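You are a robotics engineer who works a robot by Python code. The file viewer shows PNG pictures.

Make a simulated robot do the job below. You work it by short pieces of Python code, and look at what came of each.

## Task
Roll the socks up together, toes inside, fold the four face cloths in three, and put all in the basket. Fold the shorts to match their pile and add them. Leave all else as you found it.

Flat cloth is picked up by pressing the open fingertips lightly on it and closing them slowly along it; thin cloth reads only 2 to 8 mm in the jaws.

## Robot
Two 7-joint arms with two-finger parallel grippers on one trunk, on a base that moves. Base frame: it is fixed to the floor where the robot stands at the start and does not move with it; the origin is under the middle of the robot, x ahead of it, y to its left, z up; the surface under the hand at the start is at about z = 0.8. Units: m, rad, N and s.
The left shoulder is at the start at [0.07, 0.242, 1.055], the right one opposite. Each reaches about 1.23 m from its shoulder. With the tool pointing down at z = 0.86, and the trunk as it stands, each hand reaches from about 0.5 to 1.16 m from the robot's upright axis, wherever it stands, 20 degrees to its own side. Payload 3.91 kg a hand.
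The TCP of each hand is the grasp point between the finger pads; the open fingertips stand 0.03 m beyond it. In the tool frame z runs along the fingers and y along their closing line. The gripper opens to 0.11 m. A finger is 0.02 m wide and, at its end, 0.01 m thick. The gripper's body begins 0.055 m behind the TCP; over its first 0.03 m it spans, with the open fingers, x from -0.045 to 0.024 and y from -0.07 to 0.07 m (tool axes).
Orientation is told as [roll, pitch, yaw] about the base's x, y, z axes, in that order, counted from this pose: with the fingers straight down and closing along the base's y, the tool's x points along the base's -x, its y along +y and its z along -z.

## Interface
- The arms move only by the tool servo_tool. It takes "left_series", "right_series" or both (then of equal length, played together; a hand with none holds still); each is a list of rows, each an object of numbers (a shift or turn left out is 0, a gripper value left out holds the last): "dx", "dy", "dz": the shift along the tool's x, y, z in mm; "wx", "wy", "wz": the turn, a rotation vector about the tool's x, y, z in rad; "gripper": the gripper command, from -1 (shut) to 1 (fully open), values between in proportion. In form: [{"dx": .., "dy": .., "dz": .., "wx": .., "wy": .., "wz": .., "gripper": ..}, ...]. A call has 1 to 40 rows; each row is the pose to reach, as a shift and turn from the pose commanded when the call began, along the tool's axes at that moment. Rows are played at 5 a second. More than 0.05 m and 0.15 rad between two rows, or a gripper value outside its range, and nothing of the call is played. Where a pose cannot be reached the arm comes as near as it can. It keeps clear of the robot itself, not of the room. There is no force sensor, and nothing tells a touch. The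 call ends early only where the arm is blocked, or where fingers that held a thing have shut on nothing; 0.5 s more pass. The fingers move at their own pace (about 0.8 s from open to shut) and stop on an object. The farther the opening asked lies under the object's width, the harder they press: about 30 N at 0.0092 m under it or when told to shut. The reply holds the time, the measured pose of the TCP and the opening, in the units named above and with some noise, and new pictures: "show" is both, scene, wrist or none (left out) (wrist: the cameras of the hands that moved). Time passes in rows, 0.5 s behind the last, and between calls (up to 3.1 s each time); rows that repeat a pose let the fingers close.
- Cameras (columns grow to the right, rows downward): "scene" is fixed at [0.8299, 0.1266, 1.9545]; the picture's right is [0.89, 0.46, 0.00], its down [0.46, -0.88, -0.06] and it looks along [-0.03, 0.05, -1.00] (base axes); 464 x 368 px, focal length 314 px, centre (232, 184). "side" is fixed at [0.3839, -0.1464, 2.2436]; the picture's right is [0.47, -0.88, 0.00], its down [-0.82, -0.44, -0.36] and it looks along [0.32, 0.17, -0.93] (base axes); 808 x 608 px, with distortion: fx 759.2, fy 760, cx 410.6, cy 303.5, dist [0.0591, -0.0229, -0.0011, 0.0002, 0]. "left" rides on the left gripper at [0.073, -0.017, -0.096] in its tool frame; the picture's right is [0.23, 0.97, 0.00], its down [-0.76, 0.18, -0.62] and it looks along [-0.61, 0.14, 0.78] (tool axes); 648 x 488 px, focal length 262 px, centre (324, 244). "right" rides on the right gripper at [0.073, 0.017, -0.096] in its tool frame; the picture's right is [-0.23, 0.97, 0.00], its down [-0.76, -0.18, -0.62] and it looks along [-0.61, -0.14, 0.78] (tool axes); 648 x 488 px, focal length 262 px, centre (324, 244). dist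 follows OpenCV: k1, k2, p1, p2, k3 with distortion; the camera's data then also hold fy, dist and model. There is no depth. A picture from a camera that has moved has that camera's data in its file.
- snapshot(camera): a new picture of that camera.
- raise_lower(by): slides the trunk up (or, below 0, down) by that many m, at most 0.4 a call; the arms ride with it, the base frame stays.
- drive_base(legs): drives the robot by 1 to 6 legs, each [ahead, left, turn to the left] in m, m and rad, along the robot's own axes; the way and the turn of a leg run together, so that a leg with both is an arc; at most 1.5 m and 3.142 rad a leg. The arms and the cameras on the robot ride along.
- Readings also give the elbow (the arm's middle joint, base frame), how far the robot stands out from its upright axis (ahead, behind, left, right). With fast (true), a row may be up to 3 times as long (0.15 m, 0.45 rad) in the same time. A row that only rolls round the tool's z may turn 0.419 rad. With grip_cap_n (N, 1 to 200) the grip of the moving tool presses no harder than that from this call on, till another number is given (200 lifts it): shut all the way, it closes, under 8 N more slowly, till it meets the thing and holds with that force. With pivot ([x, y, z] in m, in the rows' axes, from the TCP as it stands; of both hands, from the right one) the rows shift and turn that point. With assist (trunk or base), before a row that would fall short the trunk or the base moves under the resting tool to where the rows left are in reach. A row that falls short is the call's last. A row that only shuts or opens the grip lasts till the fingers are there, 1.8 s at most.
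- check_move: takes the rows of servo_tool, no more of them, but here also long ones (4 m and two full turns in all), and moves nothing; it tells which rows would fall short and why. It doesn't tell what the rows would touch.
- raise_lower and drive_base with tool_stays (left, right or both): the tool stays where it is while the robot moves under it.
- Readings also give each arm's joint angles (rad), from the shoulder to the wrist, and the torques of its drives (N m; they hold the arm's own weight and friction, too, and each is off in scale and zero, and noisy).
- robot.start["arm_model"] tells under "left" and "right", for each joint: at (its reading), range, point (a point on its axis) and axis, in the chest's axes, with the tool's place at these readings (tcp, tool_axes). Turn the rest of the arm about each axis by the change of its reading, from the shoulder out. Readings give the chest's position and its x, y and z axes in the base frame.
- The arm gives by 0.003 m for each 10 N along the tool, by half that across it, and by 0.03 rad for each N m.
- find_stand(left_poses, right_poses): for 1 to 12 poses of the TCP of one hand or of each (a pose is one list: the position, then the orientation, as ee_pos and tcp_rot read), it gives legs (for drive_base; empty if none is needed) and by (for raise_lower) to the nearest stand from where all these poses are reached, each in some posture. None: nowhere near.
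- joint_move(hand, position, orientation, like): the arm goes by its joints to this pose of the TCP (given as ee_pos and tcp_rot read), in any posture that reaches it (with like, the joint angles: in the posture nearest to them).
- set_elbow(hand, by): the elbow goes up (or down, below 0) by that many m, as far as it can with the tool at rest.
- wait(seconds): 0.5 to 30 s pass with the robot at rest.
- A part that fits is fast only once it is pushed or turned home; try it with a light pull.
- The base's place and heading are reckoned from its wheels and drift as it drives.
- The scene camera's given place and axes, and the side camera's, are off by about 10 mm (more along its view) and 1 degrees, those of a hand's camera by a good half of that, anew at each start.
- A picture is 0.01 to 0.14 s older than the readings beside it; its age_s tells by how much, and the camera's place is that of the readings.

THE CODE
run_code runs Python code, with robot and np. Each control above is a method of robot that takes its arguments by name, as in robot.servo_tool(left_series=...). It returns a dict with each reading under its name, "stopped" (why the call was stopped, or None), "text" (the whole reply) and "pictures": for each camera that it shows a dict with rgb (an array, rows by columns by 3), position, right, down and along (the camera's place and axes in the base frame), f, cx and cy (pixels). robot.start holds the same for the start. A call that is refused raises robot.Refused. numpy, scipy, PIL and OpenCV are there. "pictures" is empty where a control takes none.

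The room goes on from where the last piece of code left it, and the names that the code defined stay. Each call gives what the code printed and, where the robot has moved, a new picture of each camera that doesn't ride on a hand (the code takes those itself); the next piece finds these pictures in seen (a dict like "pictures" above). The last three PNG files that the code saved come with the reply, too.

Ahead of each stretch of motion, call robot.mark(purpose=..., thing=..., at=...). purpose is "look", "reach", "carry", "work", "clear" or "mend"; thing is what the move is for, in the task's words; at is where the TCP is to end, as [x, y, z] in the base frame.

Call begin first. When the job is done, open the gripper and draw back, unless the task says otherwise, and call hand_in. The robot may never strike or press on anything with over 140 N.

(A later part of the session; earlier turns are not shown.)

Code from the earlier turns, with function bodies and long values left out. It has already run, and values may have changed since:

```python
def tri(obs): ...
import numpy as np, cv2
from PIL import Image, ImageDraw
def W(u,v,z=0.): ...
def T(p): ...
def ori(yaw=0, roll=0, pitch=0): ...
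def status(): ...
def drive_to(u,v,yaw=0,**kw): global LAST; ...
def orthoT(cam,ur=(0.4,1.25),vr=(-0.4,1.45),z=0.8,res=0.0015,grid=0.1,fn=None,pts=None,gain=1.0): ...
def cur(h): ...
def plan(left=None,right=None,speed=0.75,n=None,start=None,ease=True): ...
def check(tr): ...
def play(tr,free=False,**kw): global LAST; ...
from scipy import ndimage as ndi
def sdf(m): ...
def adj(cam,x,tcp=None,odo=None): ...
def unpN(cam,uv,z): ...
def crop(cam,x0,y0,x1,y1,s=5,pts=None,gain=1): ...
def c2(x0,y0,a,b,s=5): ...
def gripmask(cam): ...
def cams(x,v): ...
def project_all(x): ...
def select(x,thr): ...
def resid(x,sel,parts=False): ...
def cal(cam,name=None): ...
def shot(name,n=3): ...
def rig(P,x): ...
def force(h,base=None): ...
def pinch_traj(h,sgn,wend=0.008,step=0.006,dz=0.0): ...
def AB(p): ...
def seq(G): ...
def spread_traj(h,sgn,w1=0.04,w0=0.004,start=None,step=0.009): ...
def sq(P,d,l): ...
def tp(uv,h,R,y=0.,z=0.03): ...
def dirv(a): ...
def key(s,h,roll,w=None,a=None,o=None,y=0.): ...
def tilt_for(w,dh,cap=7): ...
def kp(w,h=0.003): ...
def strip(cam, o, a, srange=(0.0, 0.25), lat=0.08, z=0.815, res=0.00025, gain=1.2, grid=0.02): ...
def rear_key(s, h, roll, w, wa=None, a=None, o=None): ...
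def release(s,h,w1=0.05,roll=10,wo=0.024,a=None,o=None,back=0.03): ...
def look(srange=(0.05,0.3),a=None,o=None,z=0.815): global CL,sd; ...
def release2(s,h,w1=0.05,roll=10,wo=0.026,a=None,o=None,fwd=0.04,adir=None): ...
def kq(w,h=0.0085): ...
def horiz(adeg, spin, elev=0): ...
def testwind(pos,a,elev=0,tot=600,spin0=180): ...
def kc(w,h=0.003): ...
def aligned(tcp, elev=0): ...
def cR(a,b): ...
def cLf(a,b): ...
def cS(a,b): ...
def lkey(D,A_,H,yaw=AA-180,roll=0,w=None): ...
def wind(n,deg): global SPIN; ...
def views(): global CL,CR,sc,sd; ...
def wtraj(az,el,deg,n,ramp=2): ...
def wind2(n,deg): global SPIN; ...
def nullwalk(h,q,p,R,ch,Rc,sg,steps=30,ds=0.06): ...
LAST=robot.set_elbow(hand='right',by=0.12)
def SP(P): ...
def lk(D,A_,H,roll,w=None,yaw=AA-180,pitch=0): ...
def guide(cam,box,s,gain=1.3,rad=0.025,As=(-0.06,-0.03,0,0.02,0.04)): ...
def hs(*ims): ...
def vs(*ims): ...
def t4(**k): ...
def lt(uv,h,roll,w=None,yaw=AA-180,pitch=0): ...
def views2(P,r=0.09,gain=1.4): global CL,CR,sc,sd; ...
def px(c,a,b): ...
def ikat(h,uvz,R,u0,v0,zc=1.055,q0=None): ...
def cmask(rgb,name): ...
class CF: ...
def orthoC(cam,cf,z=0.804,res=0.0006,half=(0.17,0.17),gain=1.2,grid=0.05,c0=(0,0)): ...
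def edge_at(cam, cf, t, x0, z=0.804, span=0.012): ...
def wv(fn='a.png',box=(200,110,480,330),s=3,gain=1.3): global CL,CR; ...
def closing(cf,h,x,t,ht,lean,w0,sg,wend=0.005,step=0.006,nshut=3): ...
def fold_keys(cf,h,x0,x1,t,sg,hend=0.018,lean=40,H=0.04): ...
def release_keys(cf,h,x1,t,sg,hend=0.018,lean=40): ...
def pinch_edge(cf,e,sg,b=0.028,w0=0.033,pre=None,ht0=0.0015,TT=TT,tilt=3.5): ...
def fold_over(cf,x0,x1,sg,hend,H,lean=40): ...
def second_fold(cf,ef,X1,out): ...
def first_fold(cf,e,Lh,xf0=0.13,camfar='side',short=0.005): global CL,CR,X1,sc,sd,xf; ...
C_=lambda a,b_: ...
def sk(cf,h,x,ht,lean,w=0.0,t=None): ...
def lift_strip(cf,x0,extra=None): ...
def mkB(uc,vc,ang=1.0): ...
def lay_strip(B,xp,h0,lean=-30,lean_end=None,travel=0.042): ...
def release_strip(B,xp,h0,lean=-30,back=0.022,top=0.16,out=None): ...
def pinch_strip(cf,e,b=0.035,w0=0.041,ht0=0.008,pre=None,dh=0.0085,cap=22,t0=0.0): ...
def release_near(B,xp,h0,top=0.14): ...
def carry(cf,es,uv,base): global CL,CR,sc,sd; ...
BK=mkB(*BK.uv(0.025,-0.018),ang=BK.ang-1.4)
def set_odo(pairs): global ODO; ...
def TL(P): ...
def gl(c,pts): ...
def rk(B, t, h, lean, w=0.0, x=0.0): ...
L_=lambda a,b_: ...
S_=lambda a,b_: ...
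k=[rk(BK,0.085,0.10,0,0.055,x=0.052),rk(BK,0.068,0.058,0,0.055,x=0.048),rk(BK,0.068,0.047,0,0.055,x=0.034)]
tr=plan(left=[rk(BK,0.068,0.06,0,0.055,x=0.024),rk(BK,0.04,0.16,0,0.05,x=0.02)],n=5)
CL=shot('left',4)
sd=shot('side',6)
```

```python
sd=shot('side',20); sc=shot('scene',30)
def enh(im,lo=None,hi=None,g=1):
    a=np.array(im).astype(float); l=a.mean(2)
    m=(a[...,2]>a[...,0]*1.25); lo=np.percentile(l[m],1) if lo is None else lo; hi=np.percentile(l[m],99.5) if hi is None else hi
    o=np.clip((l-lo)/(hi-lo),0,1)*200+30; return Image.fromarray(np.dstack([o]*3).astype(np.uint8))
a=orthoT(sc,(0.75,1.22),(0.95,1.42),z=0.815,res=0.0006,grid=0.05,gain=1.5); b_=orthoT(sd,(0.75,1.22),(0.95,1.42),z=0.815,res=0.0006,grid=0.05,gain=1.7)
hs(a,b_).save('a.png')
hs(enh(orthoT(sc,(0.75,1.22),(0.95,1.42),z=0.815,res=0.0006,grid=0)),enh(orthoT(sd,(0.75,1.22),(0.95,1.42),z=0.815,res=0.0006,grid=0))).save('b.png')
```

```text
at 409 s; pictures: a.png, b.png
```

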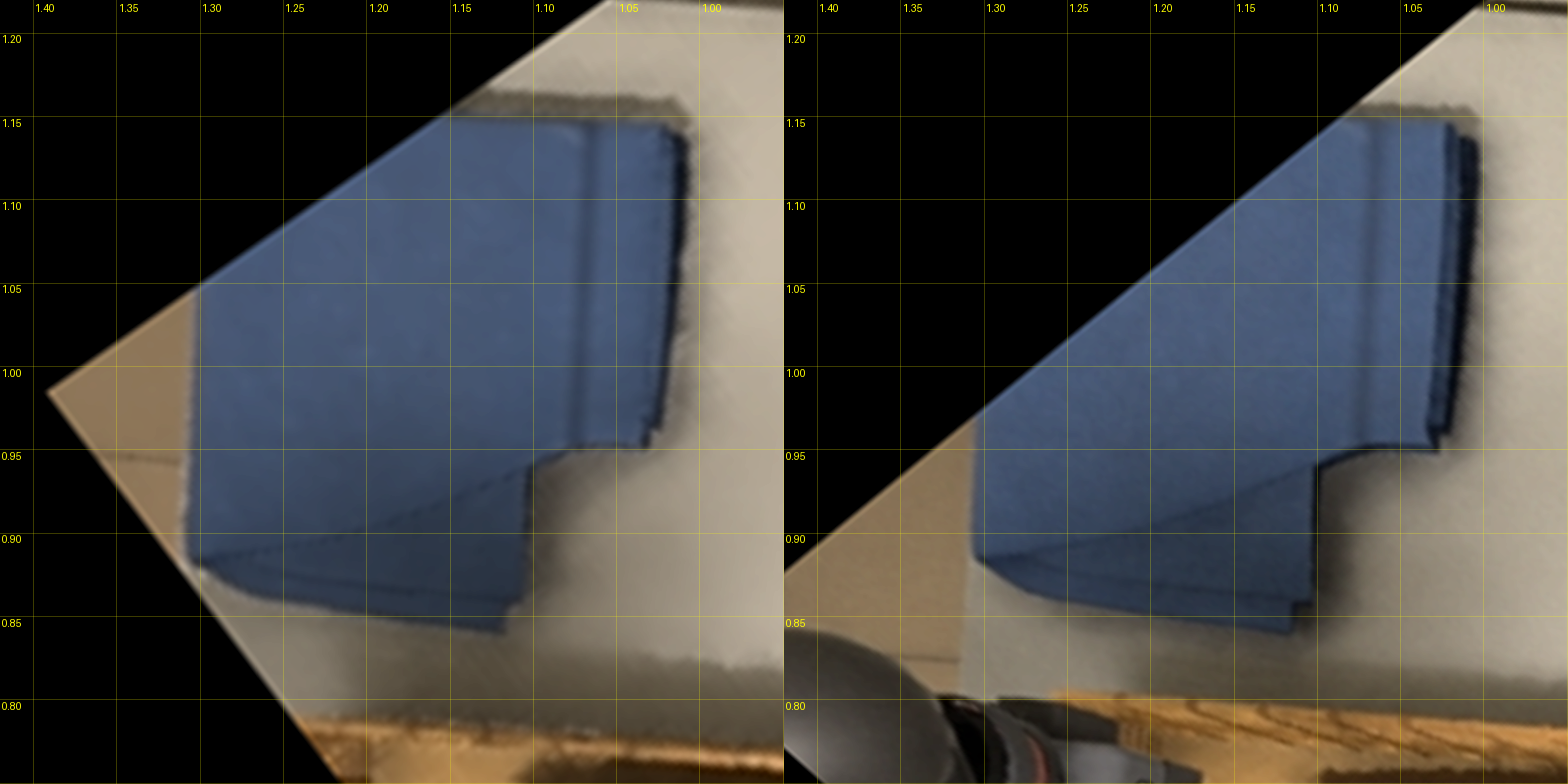

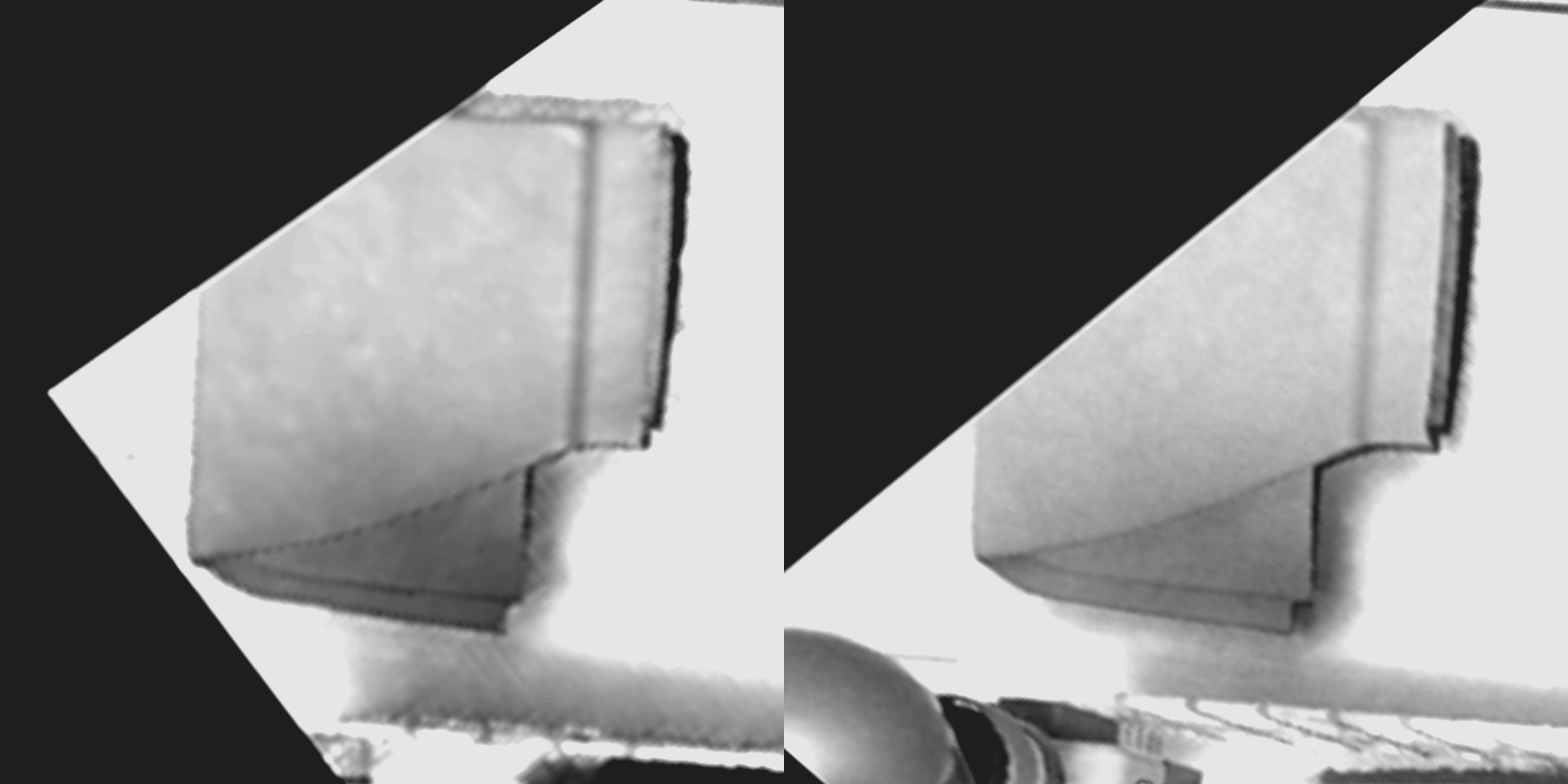

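```python
a=crop(sd,150,190,300,340,6,gain=2.0); hs(a,enh(crop(sd,150,190,300,340,6))).save('a.png')
a=crop(sc,225,62,315,150,10,gain=1.6); hs(a,enh(crop(sc,225,62,315,150,10))).save('b.png')
```

```text
at 409 s; pictures: a.png, b.png
```

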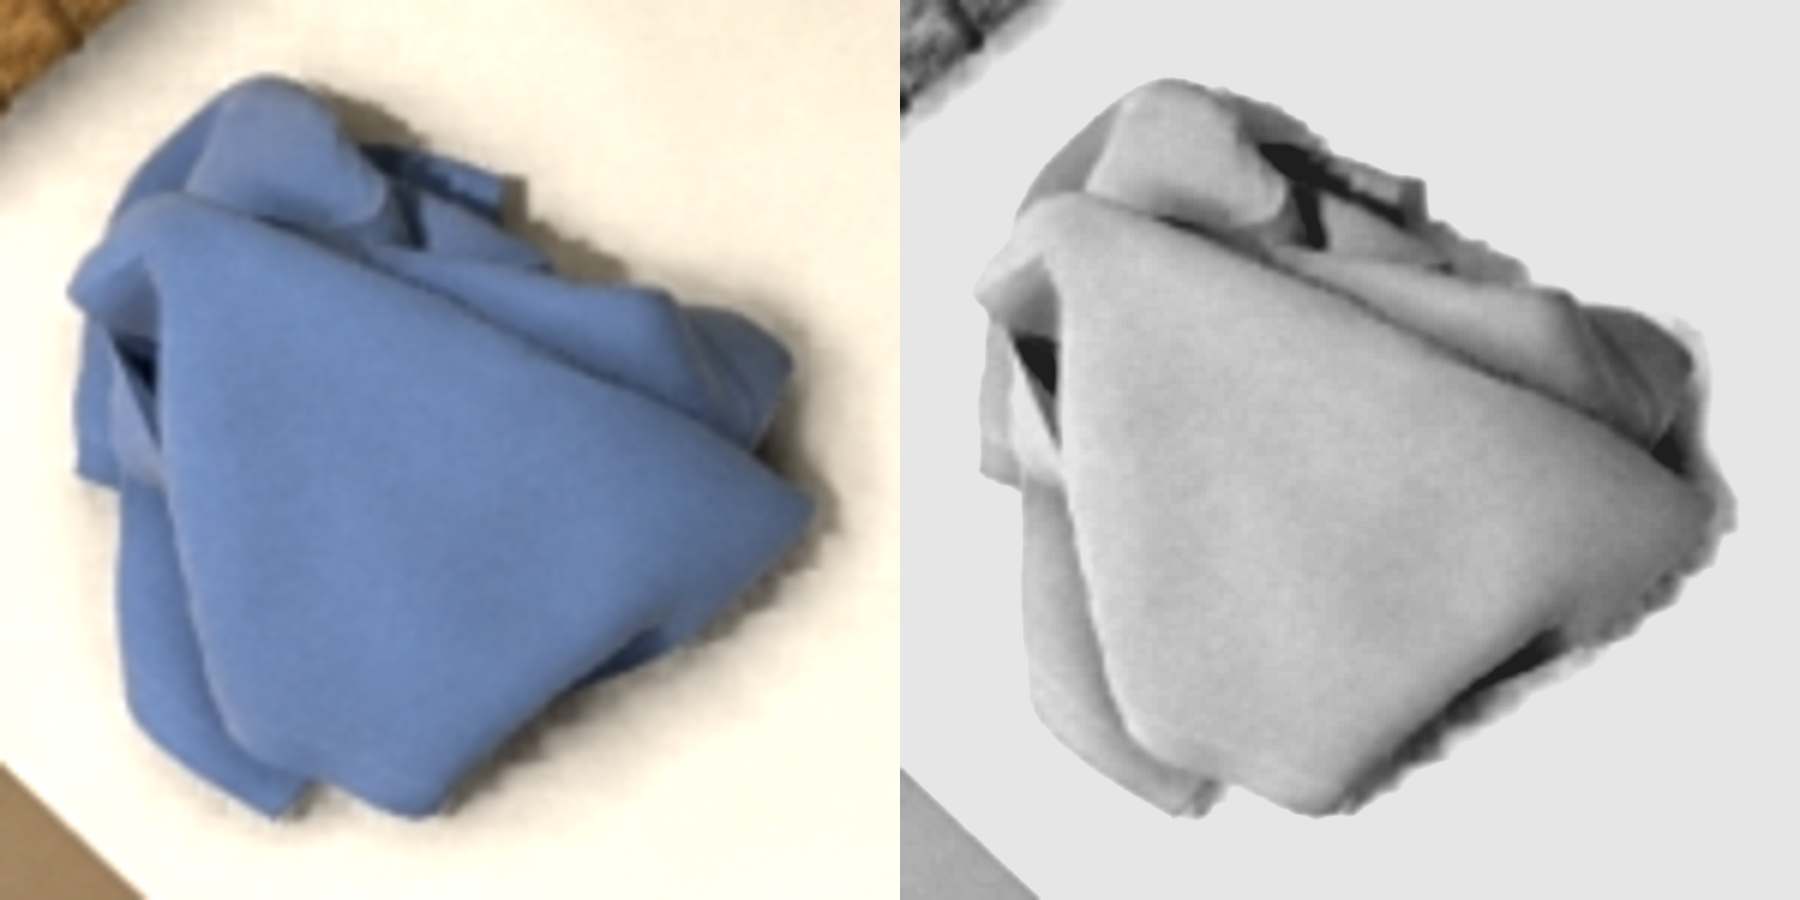

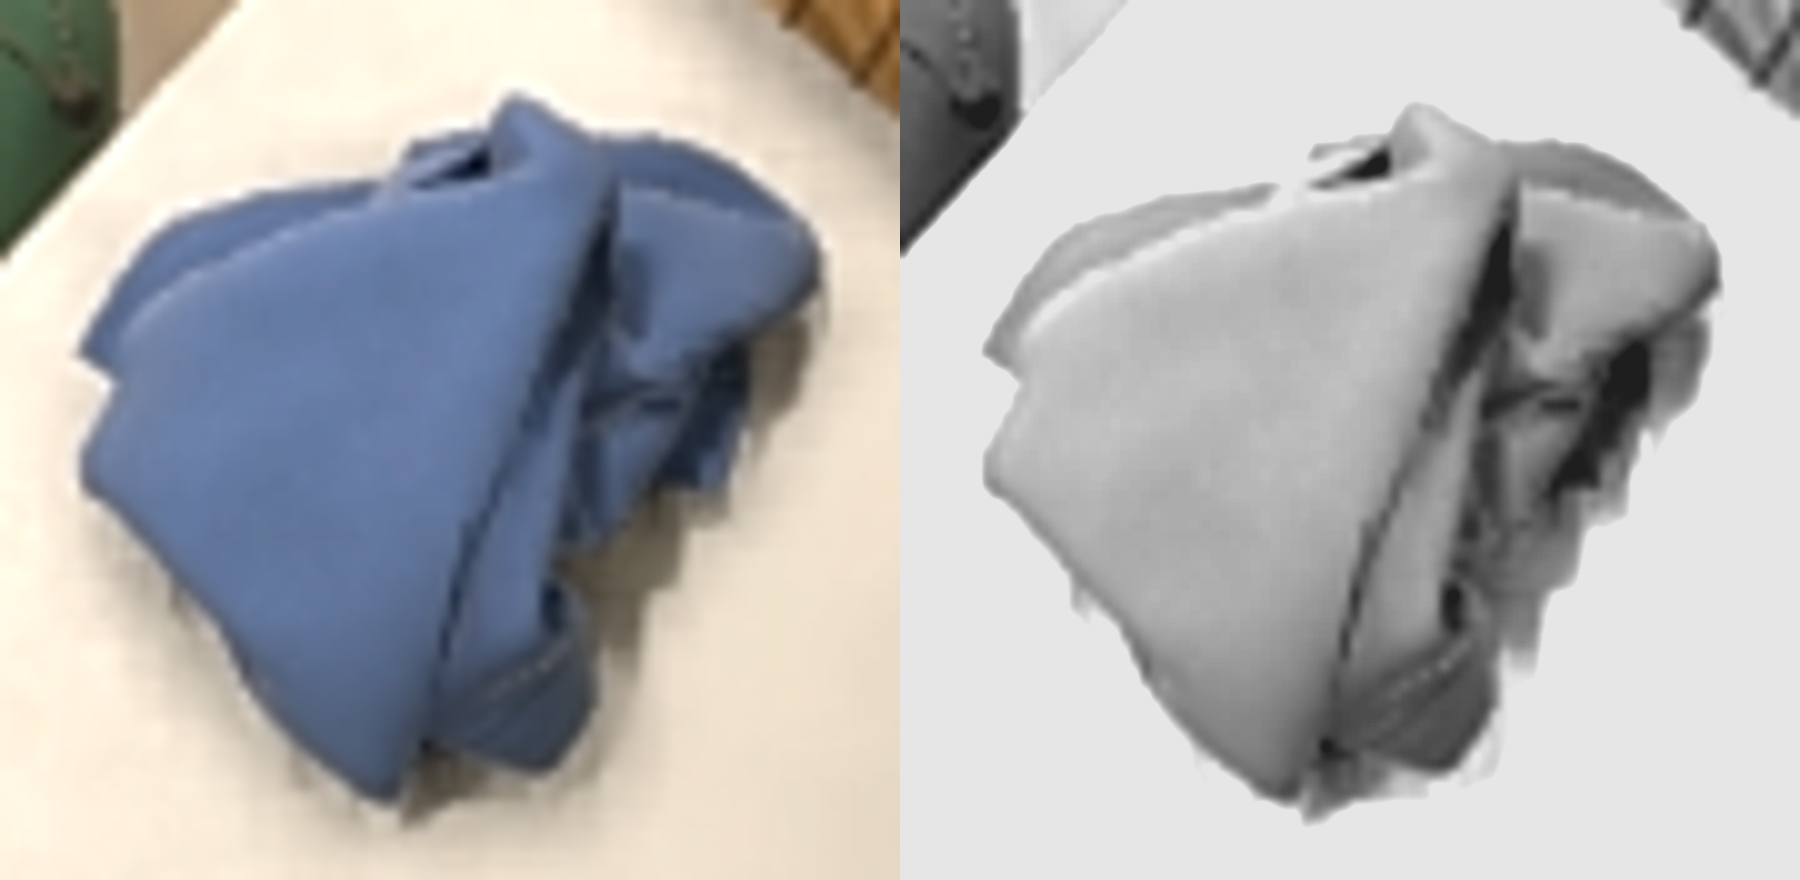

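```python
robot.mark(purpose='reach',thing='shorts',at=W(0.6,0.69,0.99).tolist())
drive_to(0.0,0.43,-4); status(); print(LAST['robot x, y, heading'])
CL=shot('left',8);CR=shot('right',4);sd=shot('side',6); sc=shot('scene',6)
a=crop(CL,60,0,520,330,3,gain=1.7); a.save('a.png')
hs(*[orthoT(c,(0.45,0.82),(0.43,0.88),z=0.803,res=0.0006,grid=0.05,gain=1.5) for c in (CL,sd)]).save('b.png')
```

```text
left T [0.604 0.701 0.99 ] err mm [0. 0. 0.] rot err [0. 0. 0.] w 0.0493 q [ 2.14  1.15 -1.94  2.23  1.84 -1.55  1.03]
right T [ 0.612 -0.03   0.988] err mm [0. 0. 0.] rot err [0. 0. 0.] w 0.0408 q [ 2.03  1.25 -1.85  2.05  1.77 -1.64 -0.78]
clock 411.3 stopped None chest [0.007 0.431 1.056]
[0.1022, 0.4178, -0.311]
at 411 s; pictures: scene, side, a.png, b.png
```

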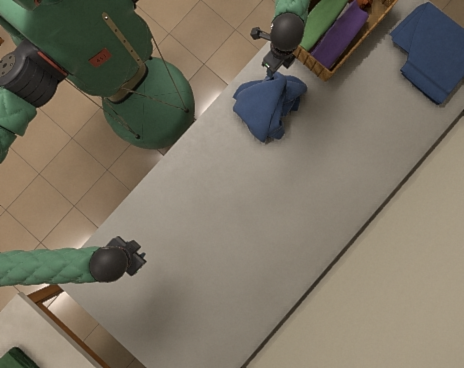

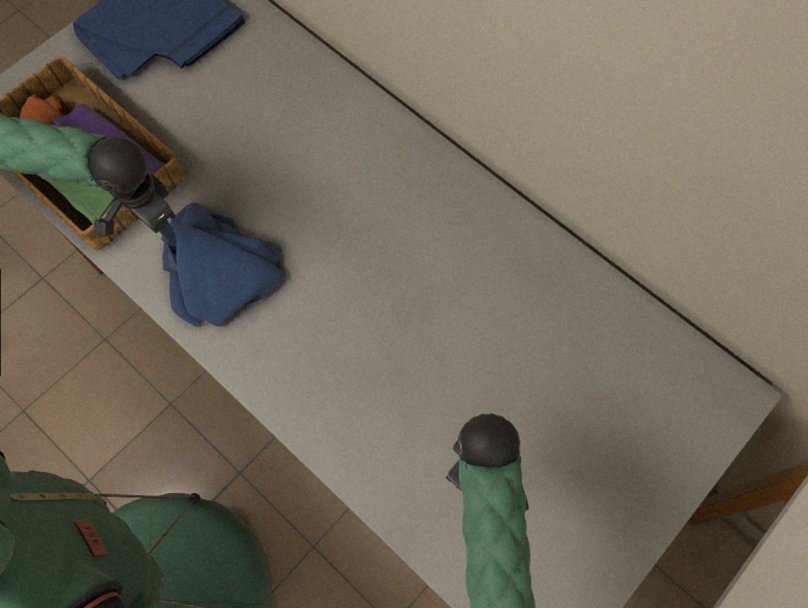

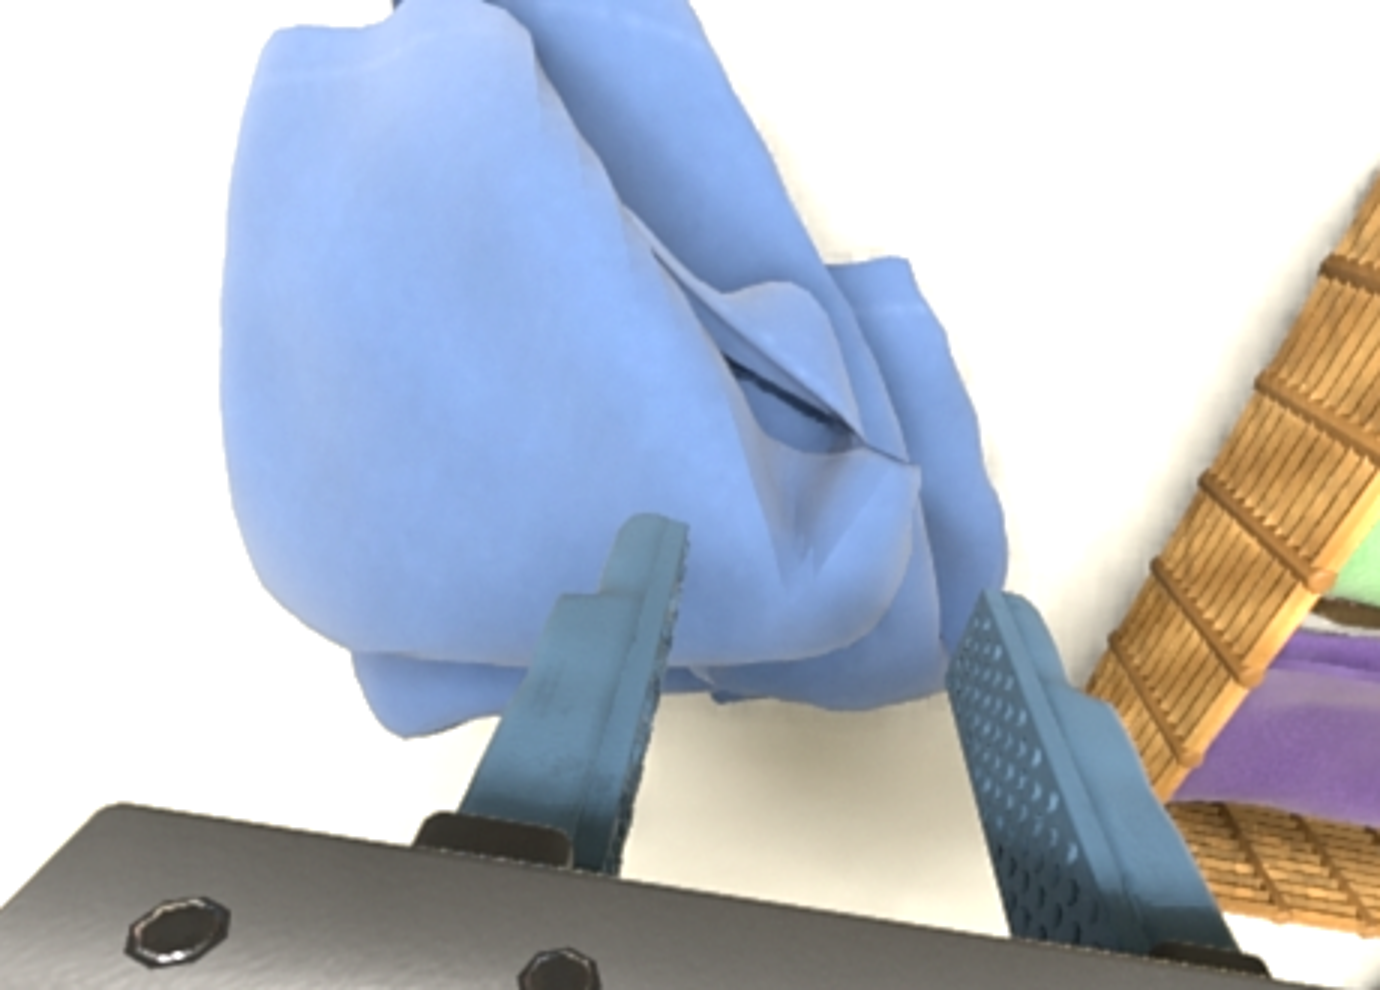

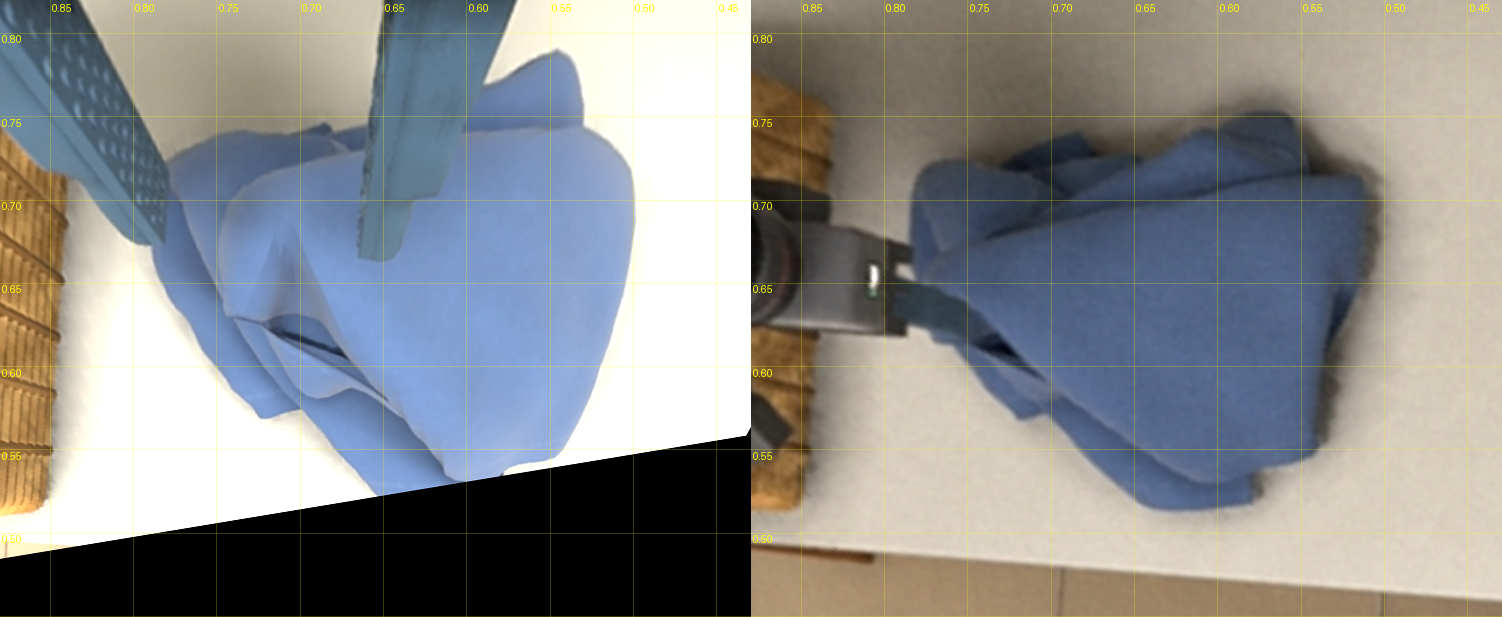

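```python
CL=shot('left',16)
def hp(im,sig=14,g=7):
    a=np.array(im).astype(float); l=a[...,2]; o=np.clip(128+(l-ndi.gaussian_filter(l,sig))*g+(l-l.mean())*0.4,0,255); return Image.fromarray(np.dstack([o]*3).astype(np.uint8))
a=crop(CL,120,0,410,260,4,gain=1.0); a.save('a.png'); hp(a).save('b.png')
```

```text
at 411 s; pictures: a.png, b.png
```

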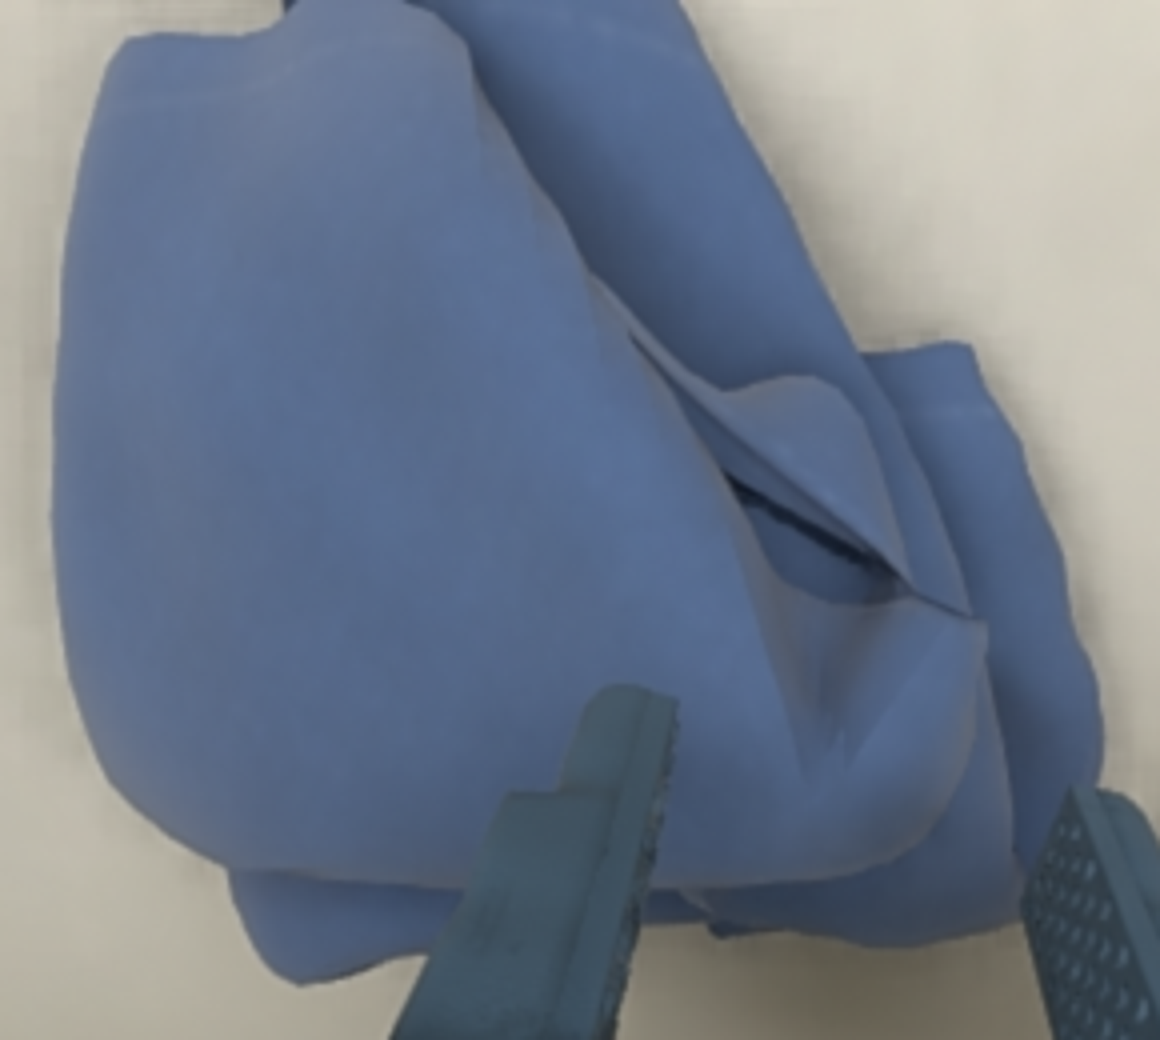

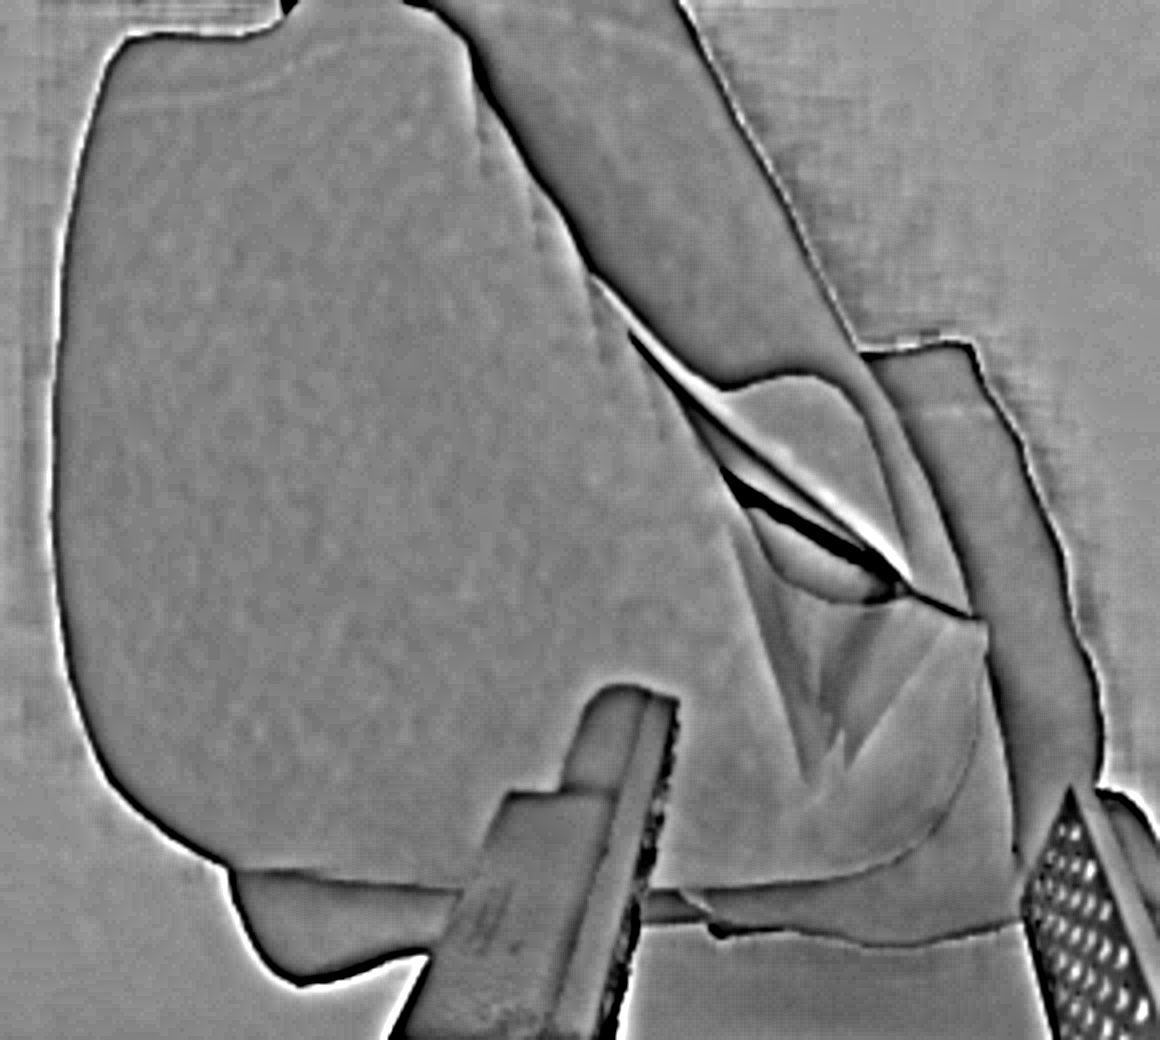

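```python
k=[(W(0.72,0.3,0.99),ori(105),0.04),(W(0.80,0.575,0.95),ori(135),0.04)]
tr=plan(right=k,speed=0.75); check(tr)
robot.mark(purpose='reach',thing='shorts',at=k[-1][0].tolist())
play(tr); status(); print(LAST['right_elbow'])
CR=shot('right',16)
Image.fromarray(CR['rgb']).save('c.png')
a=crop(CR,260,0,648,330,3,gain=1.6); a.save('a.png'); hp(a,g=4).save('b.png')
```

```text
every row is in reach
left T [0.604 0.703 0.989] err mm [ 0.1  2.8 -0.8] rot err [-0.002  0.001 -0.   ] w 0.0493 q [ 2.14  1.14 -1.94  2.23  1.84 -1.55  1.04]
right T [0.801 0.577 0.95 ] err mm [0.7 1.5 0.1] rot err [ 0.001  0.005 -0.003] w 0.0408 q [ 1.81  0.12 -1.72  1.42  1.82 -1.48 -1.15]
clock 415.9 stopped None chest [0.01  0.437 1.056]
[0.589, -0.02, 1.18]
at 416 s; pictures: scene, side, c.png, a.png, b.png
```

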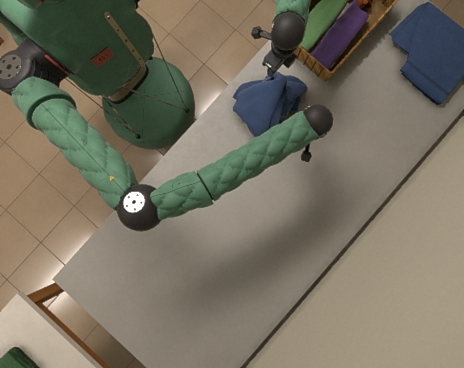

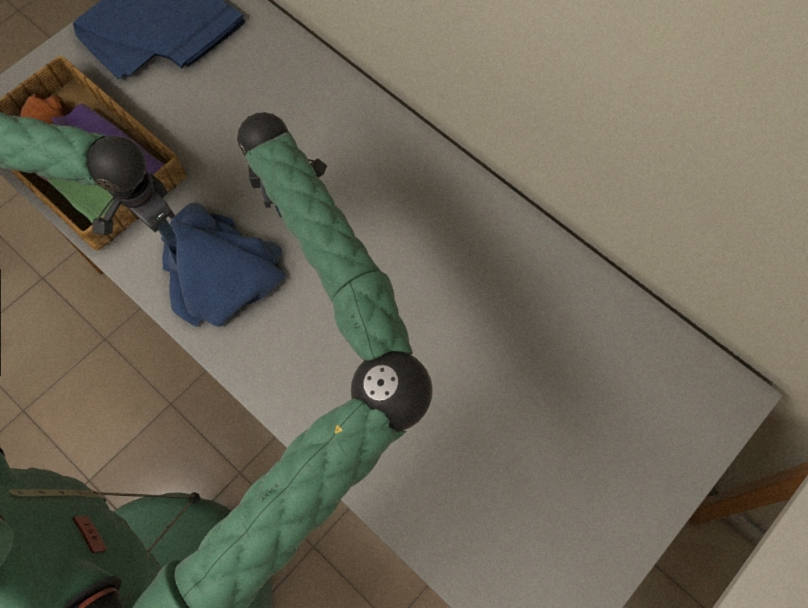

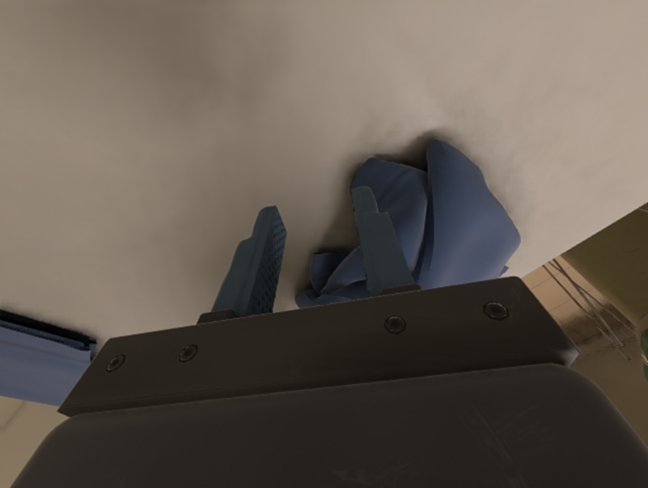

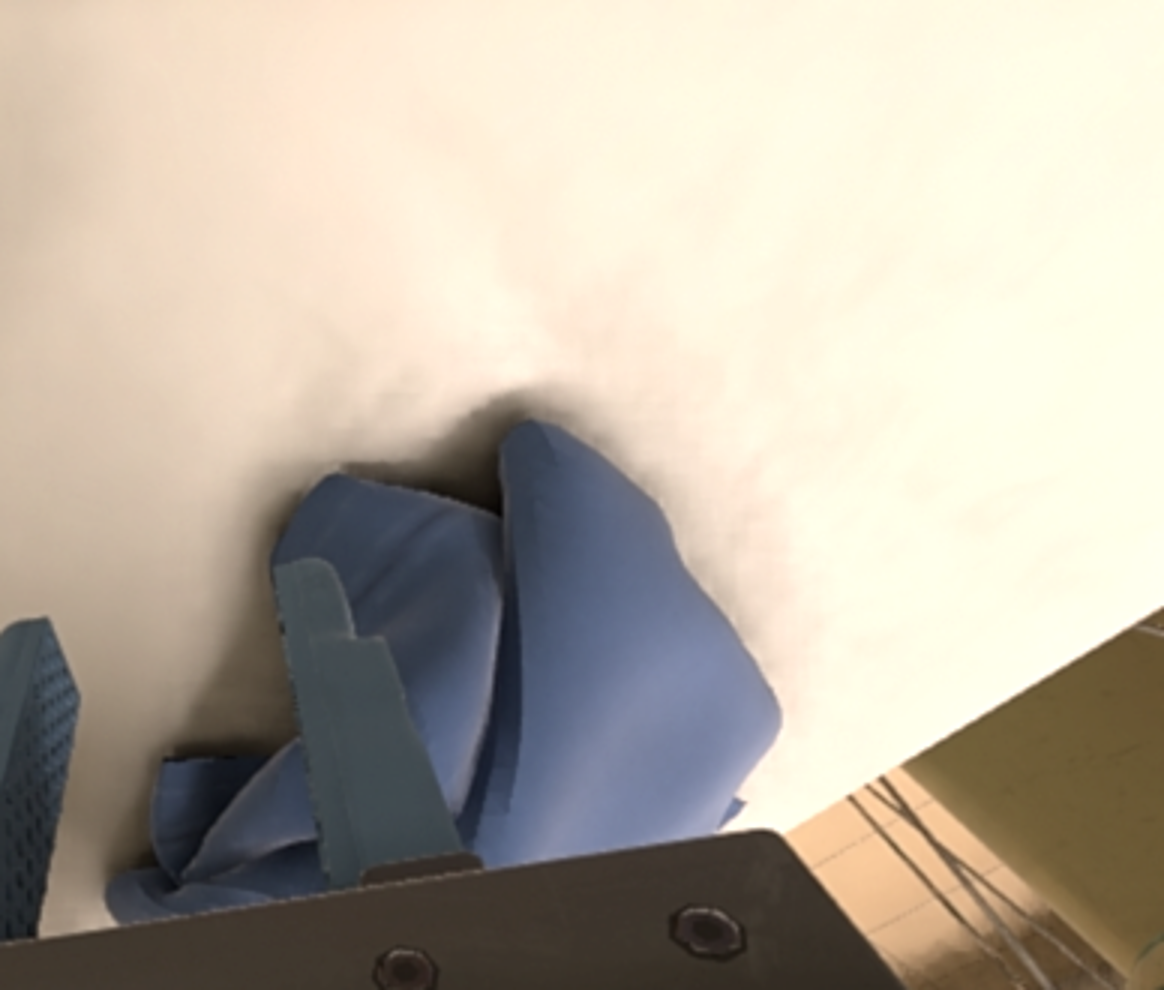

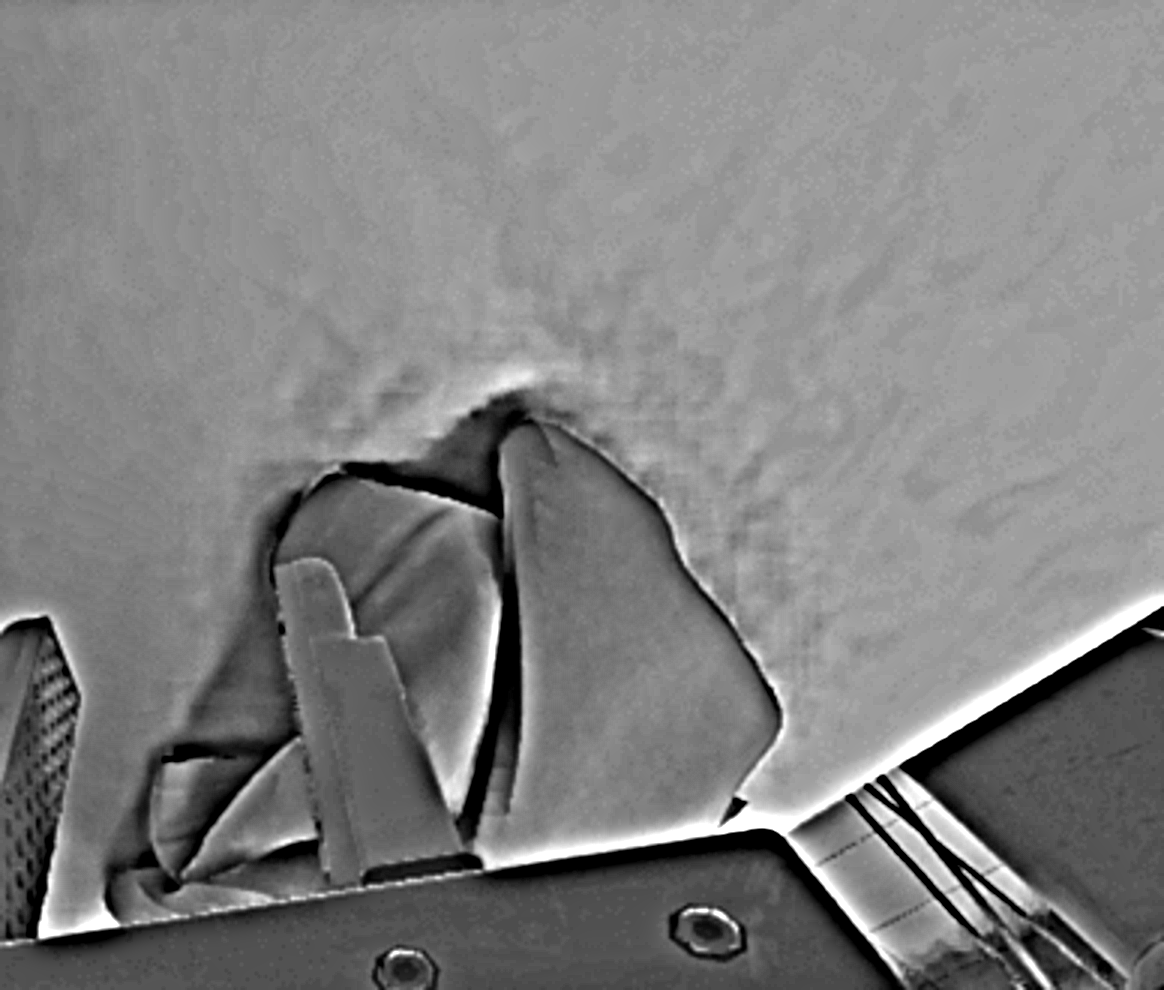

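```python
CR=shot('right',30); sd=shot('side',20); sc=shot('scene',20)
a=crop(CR,290,140,450,320,6,gain=2.0); hs(a,hp(crop(CR,290,140,450,320,6,gain=1.0),sig=14,g=12)).save('a.png')
a=crop(sd,195,195,295,285,9,gain=2.2); hs(a,hp(crop(sd,195,195,295,285,9,gain=1.0),sig=18,g=14)).save('b.png')
hs(*[orthoT(c,(0.65,0.8),(0.5,0.77),z=0.805,res=0.0003,grid=0.025,gain=2.2) for c in (CR,sd)]).save('c.png')
```

```text
at 416 s; pictures: a.png, b.png, c.png
```

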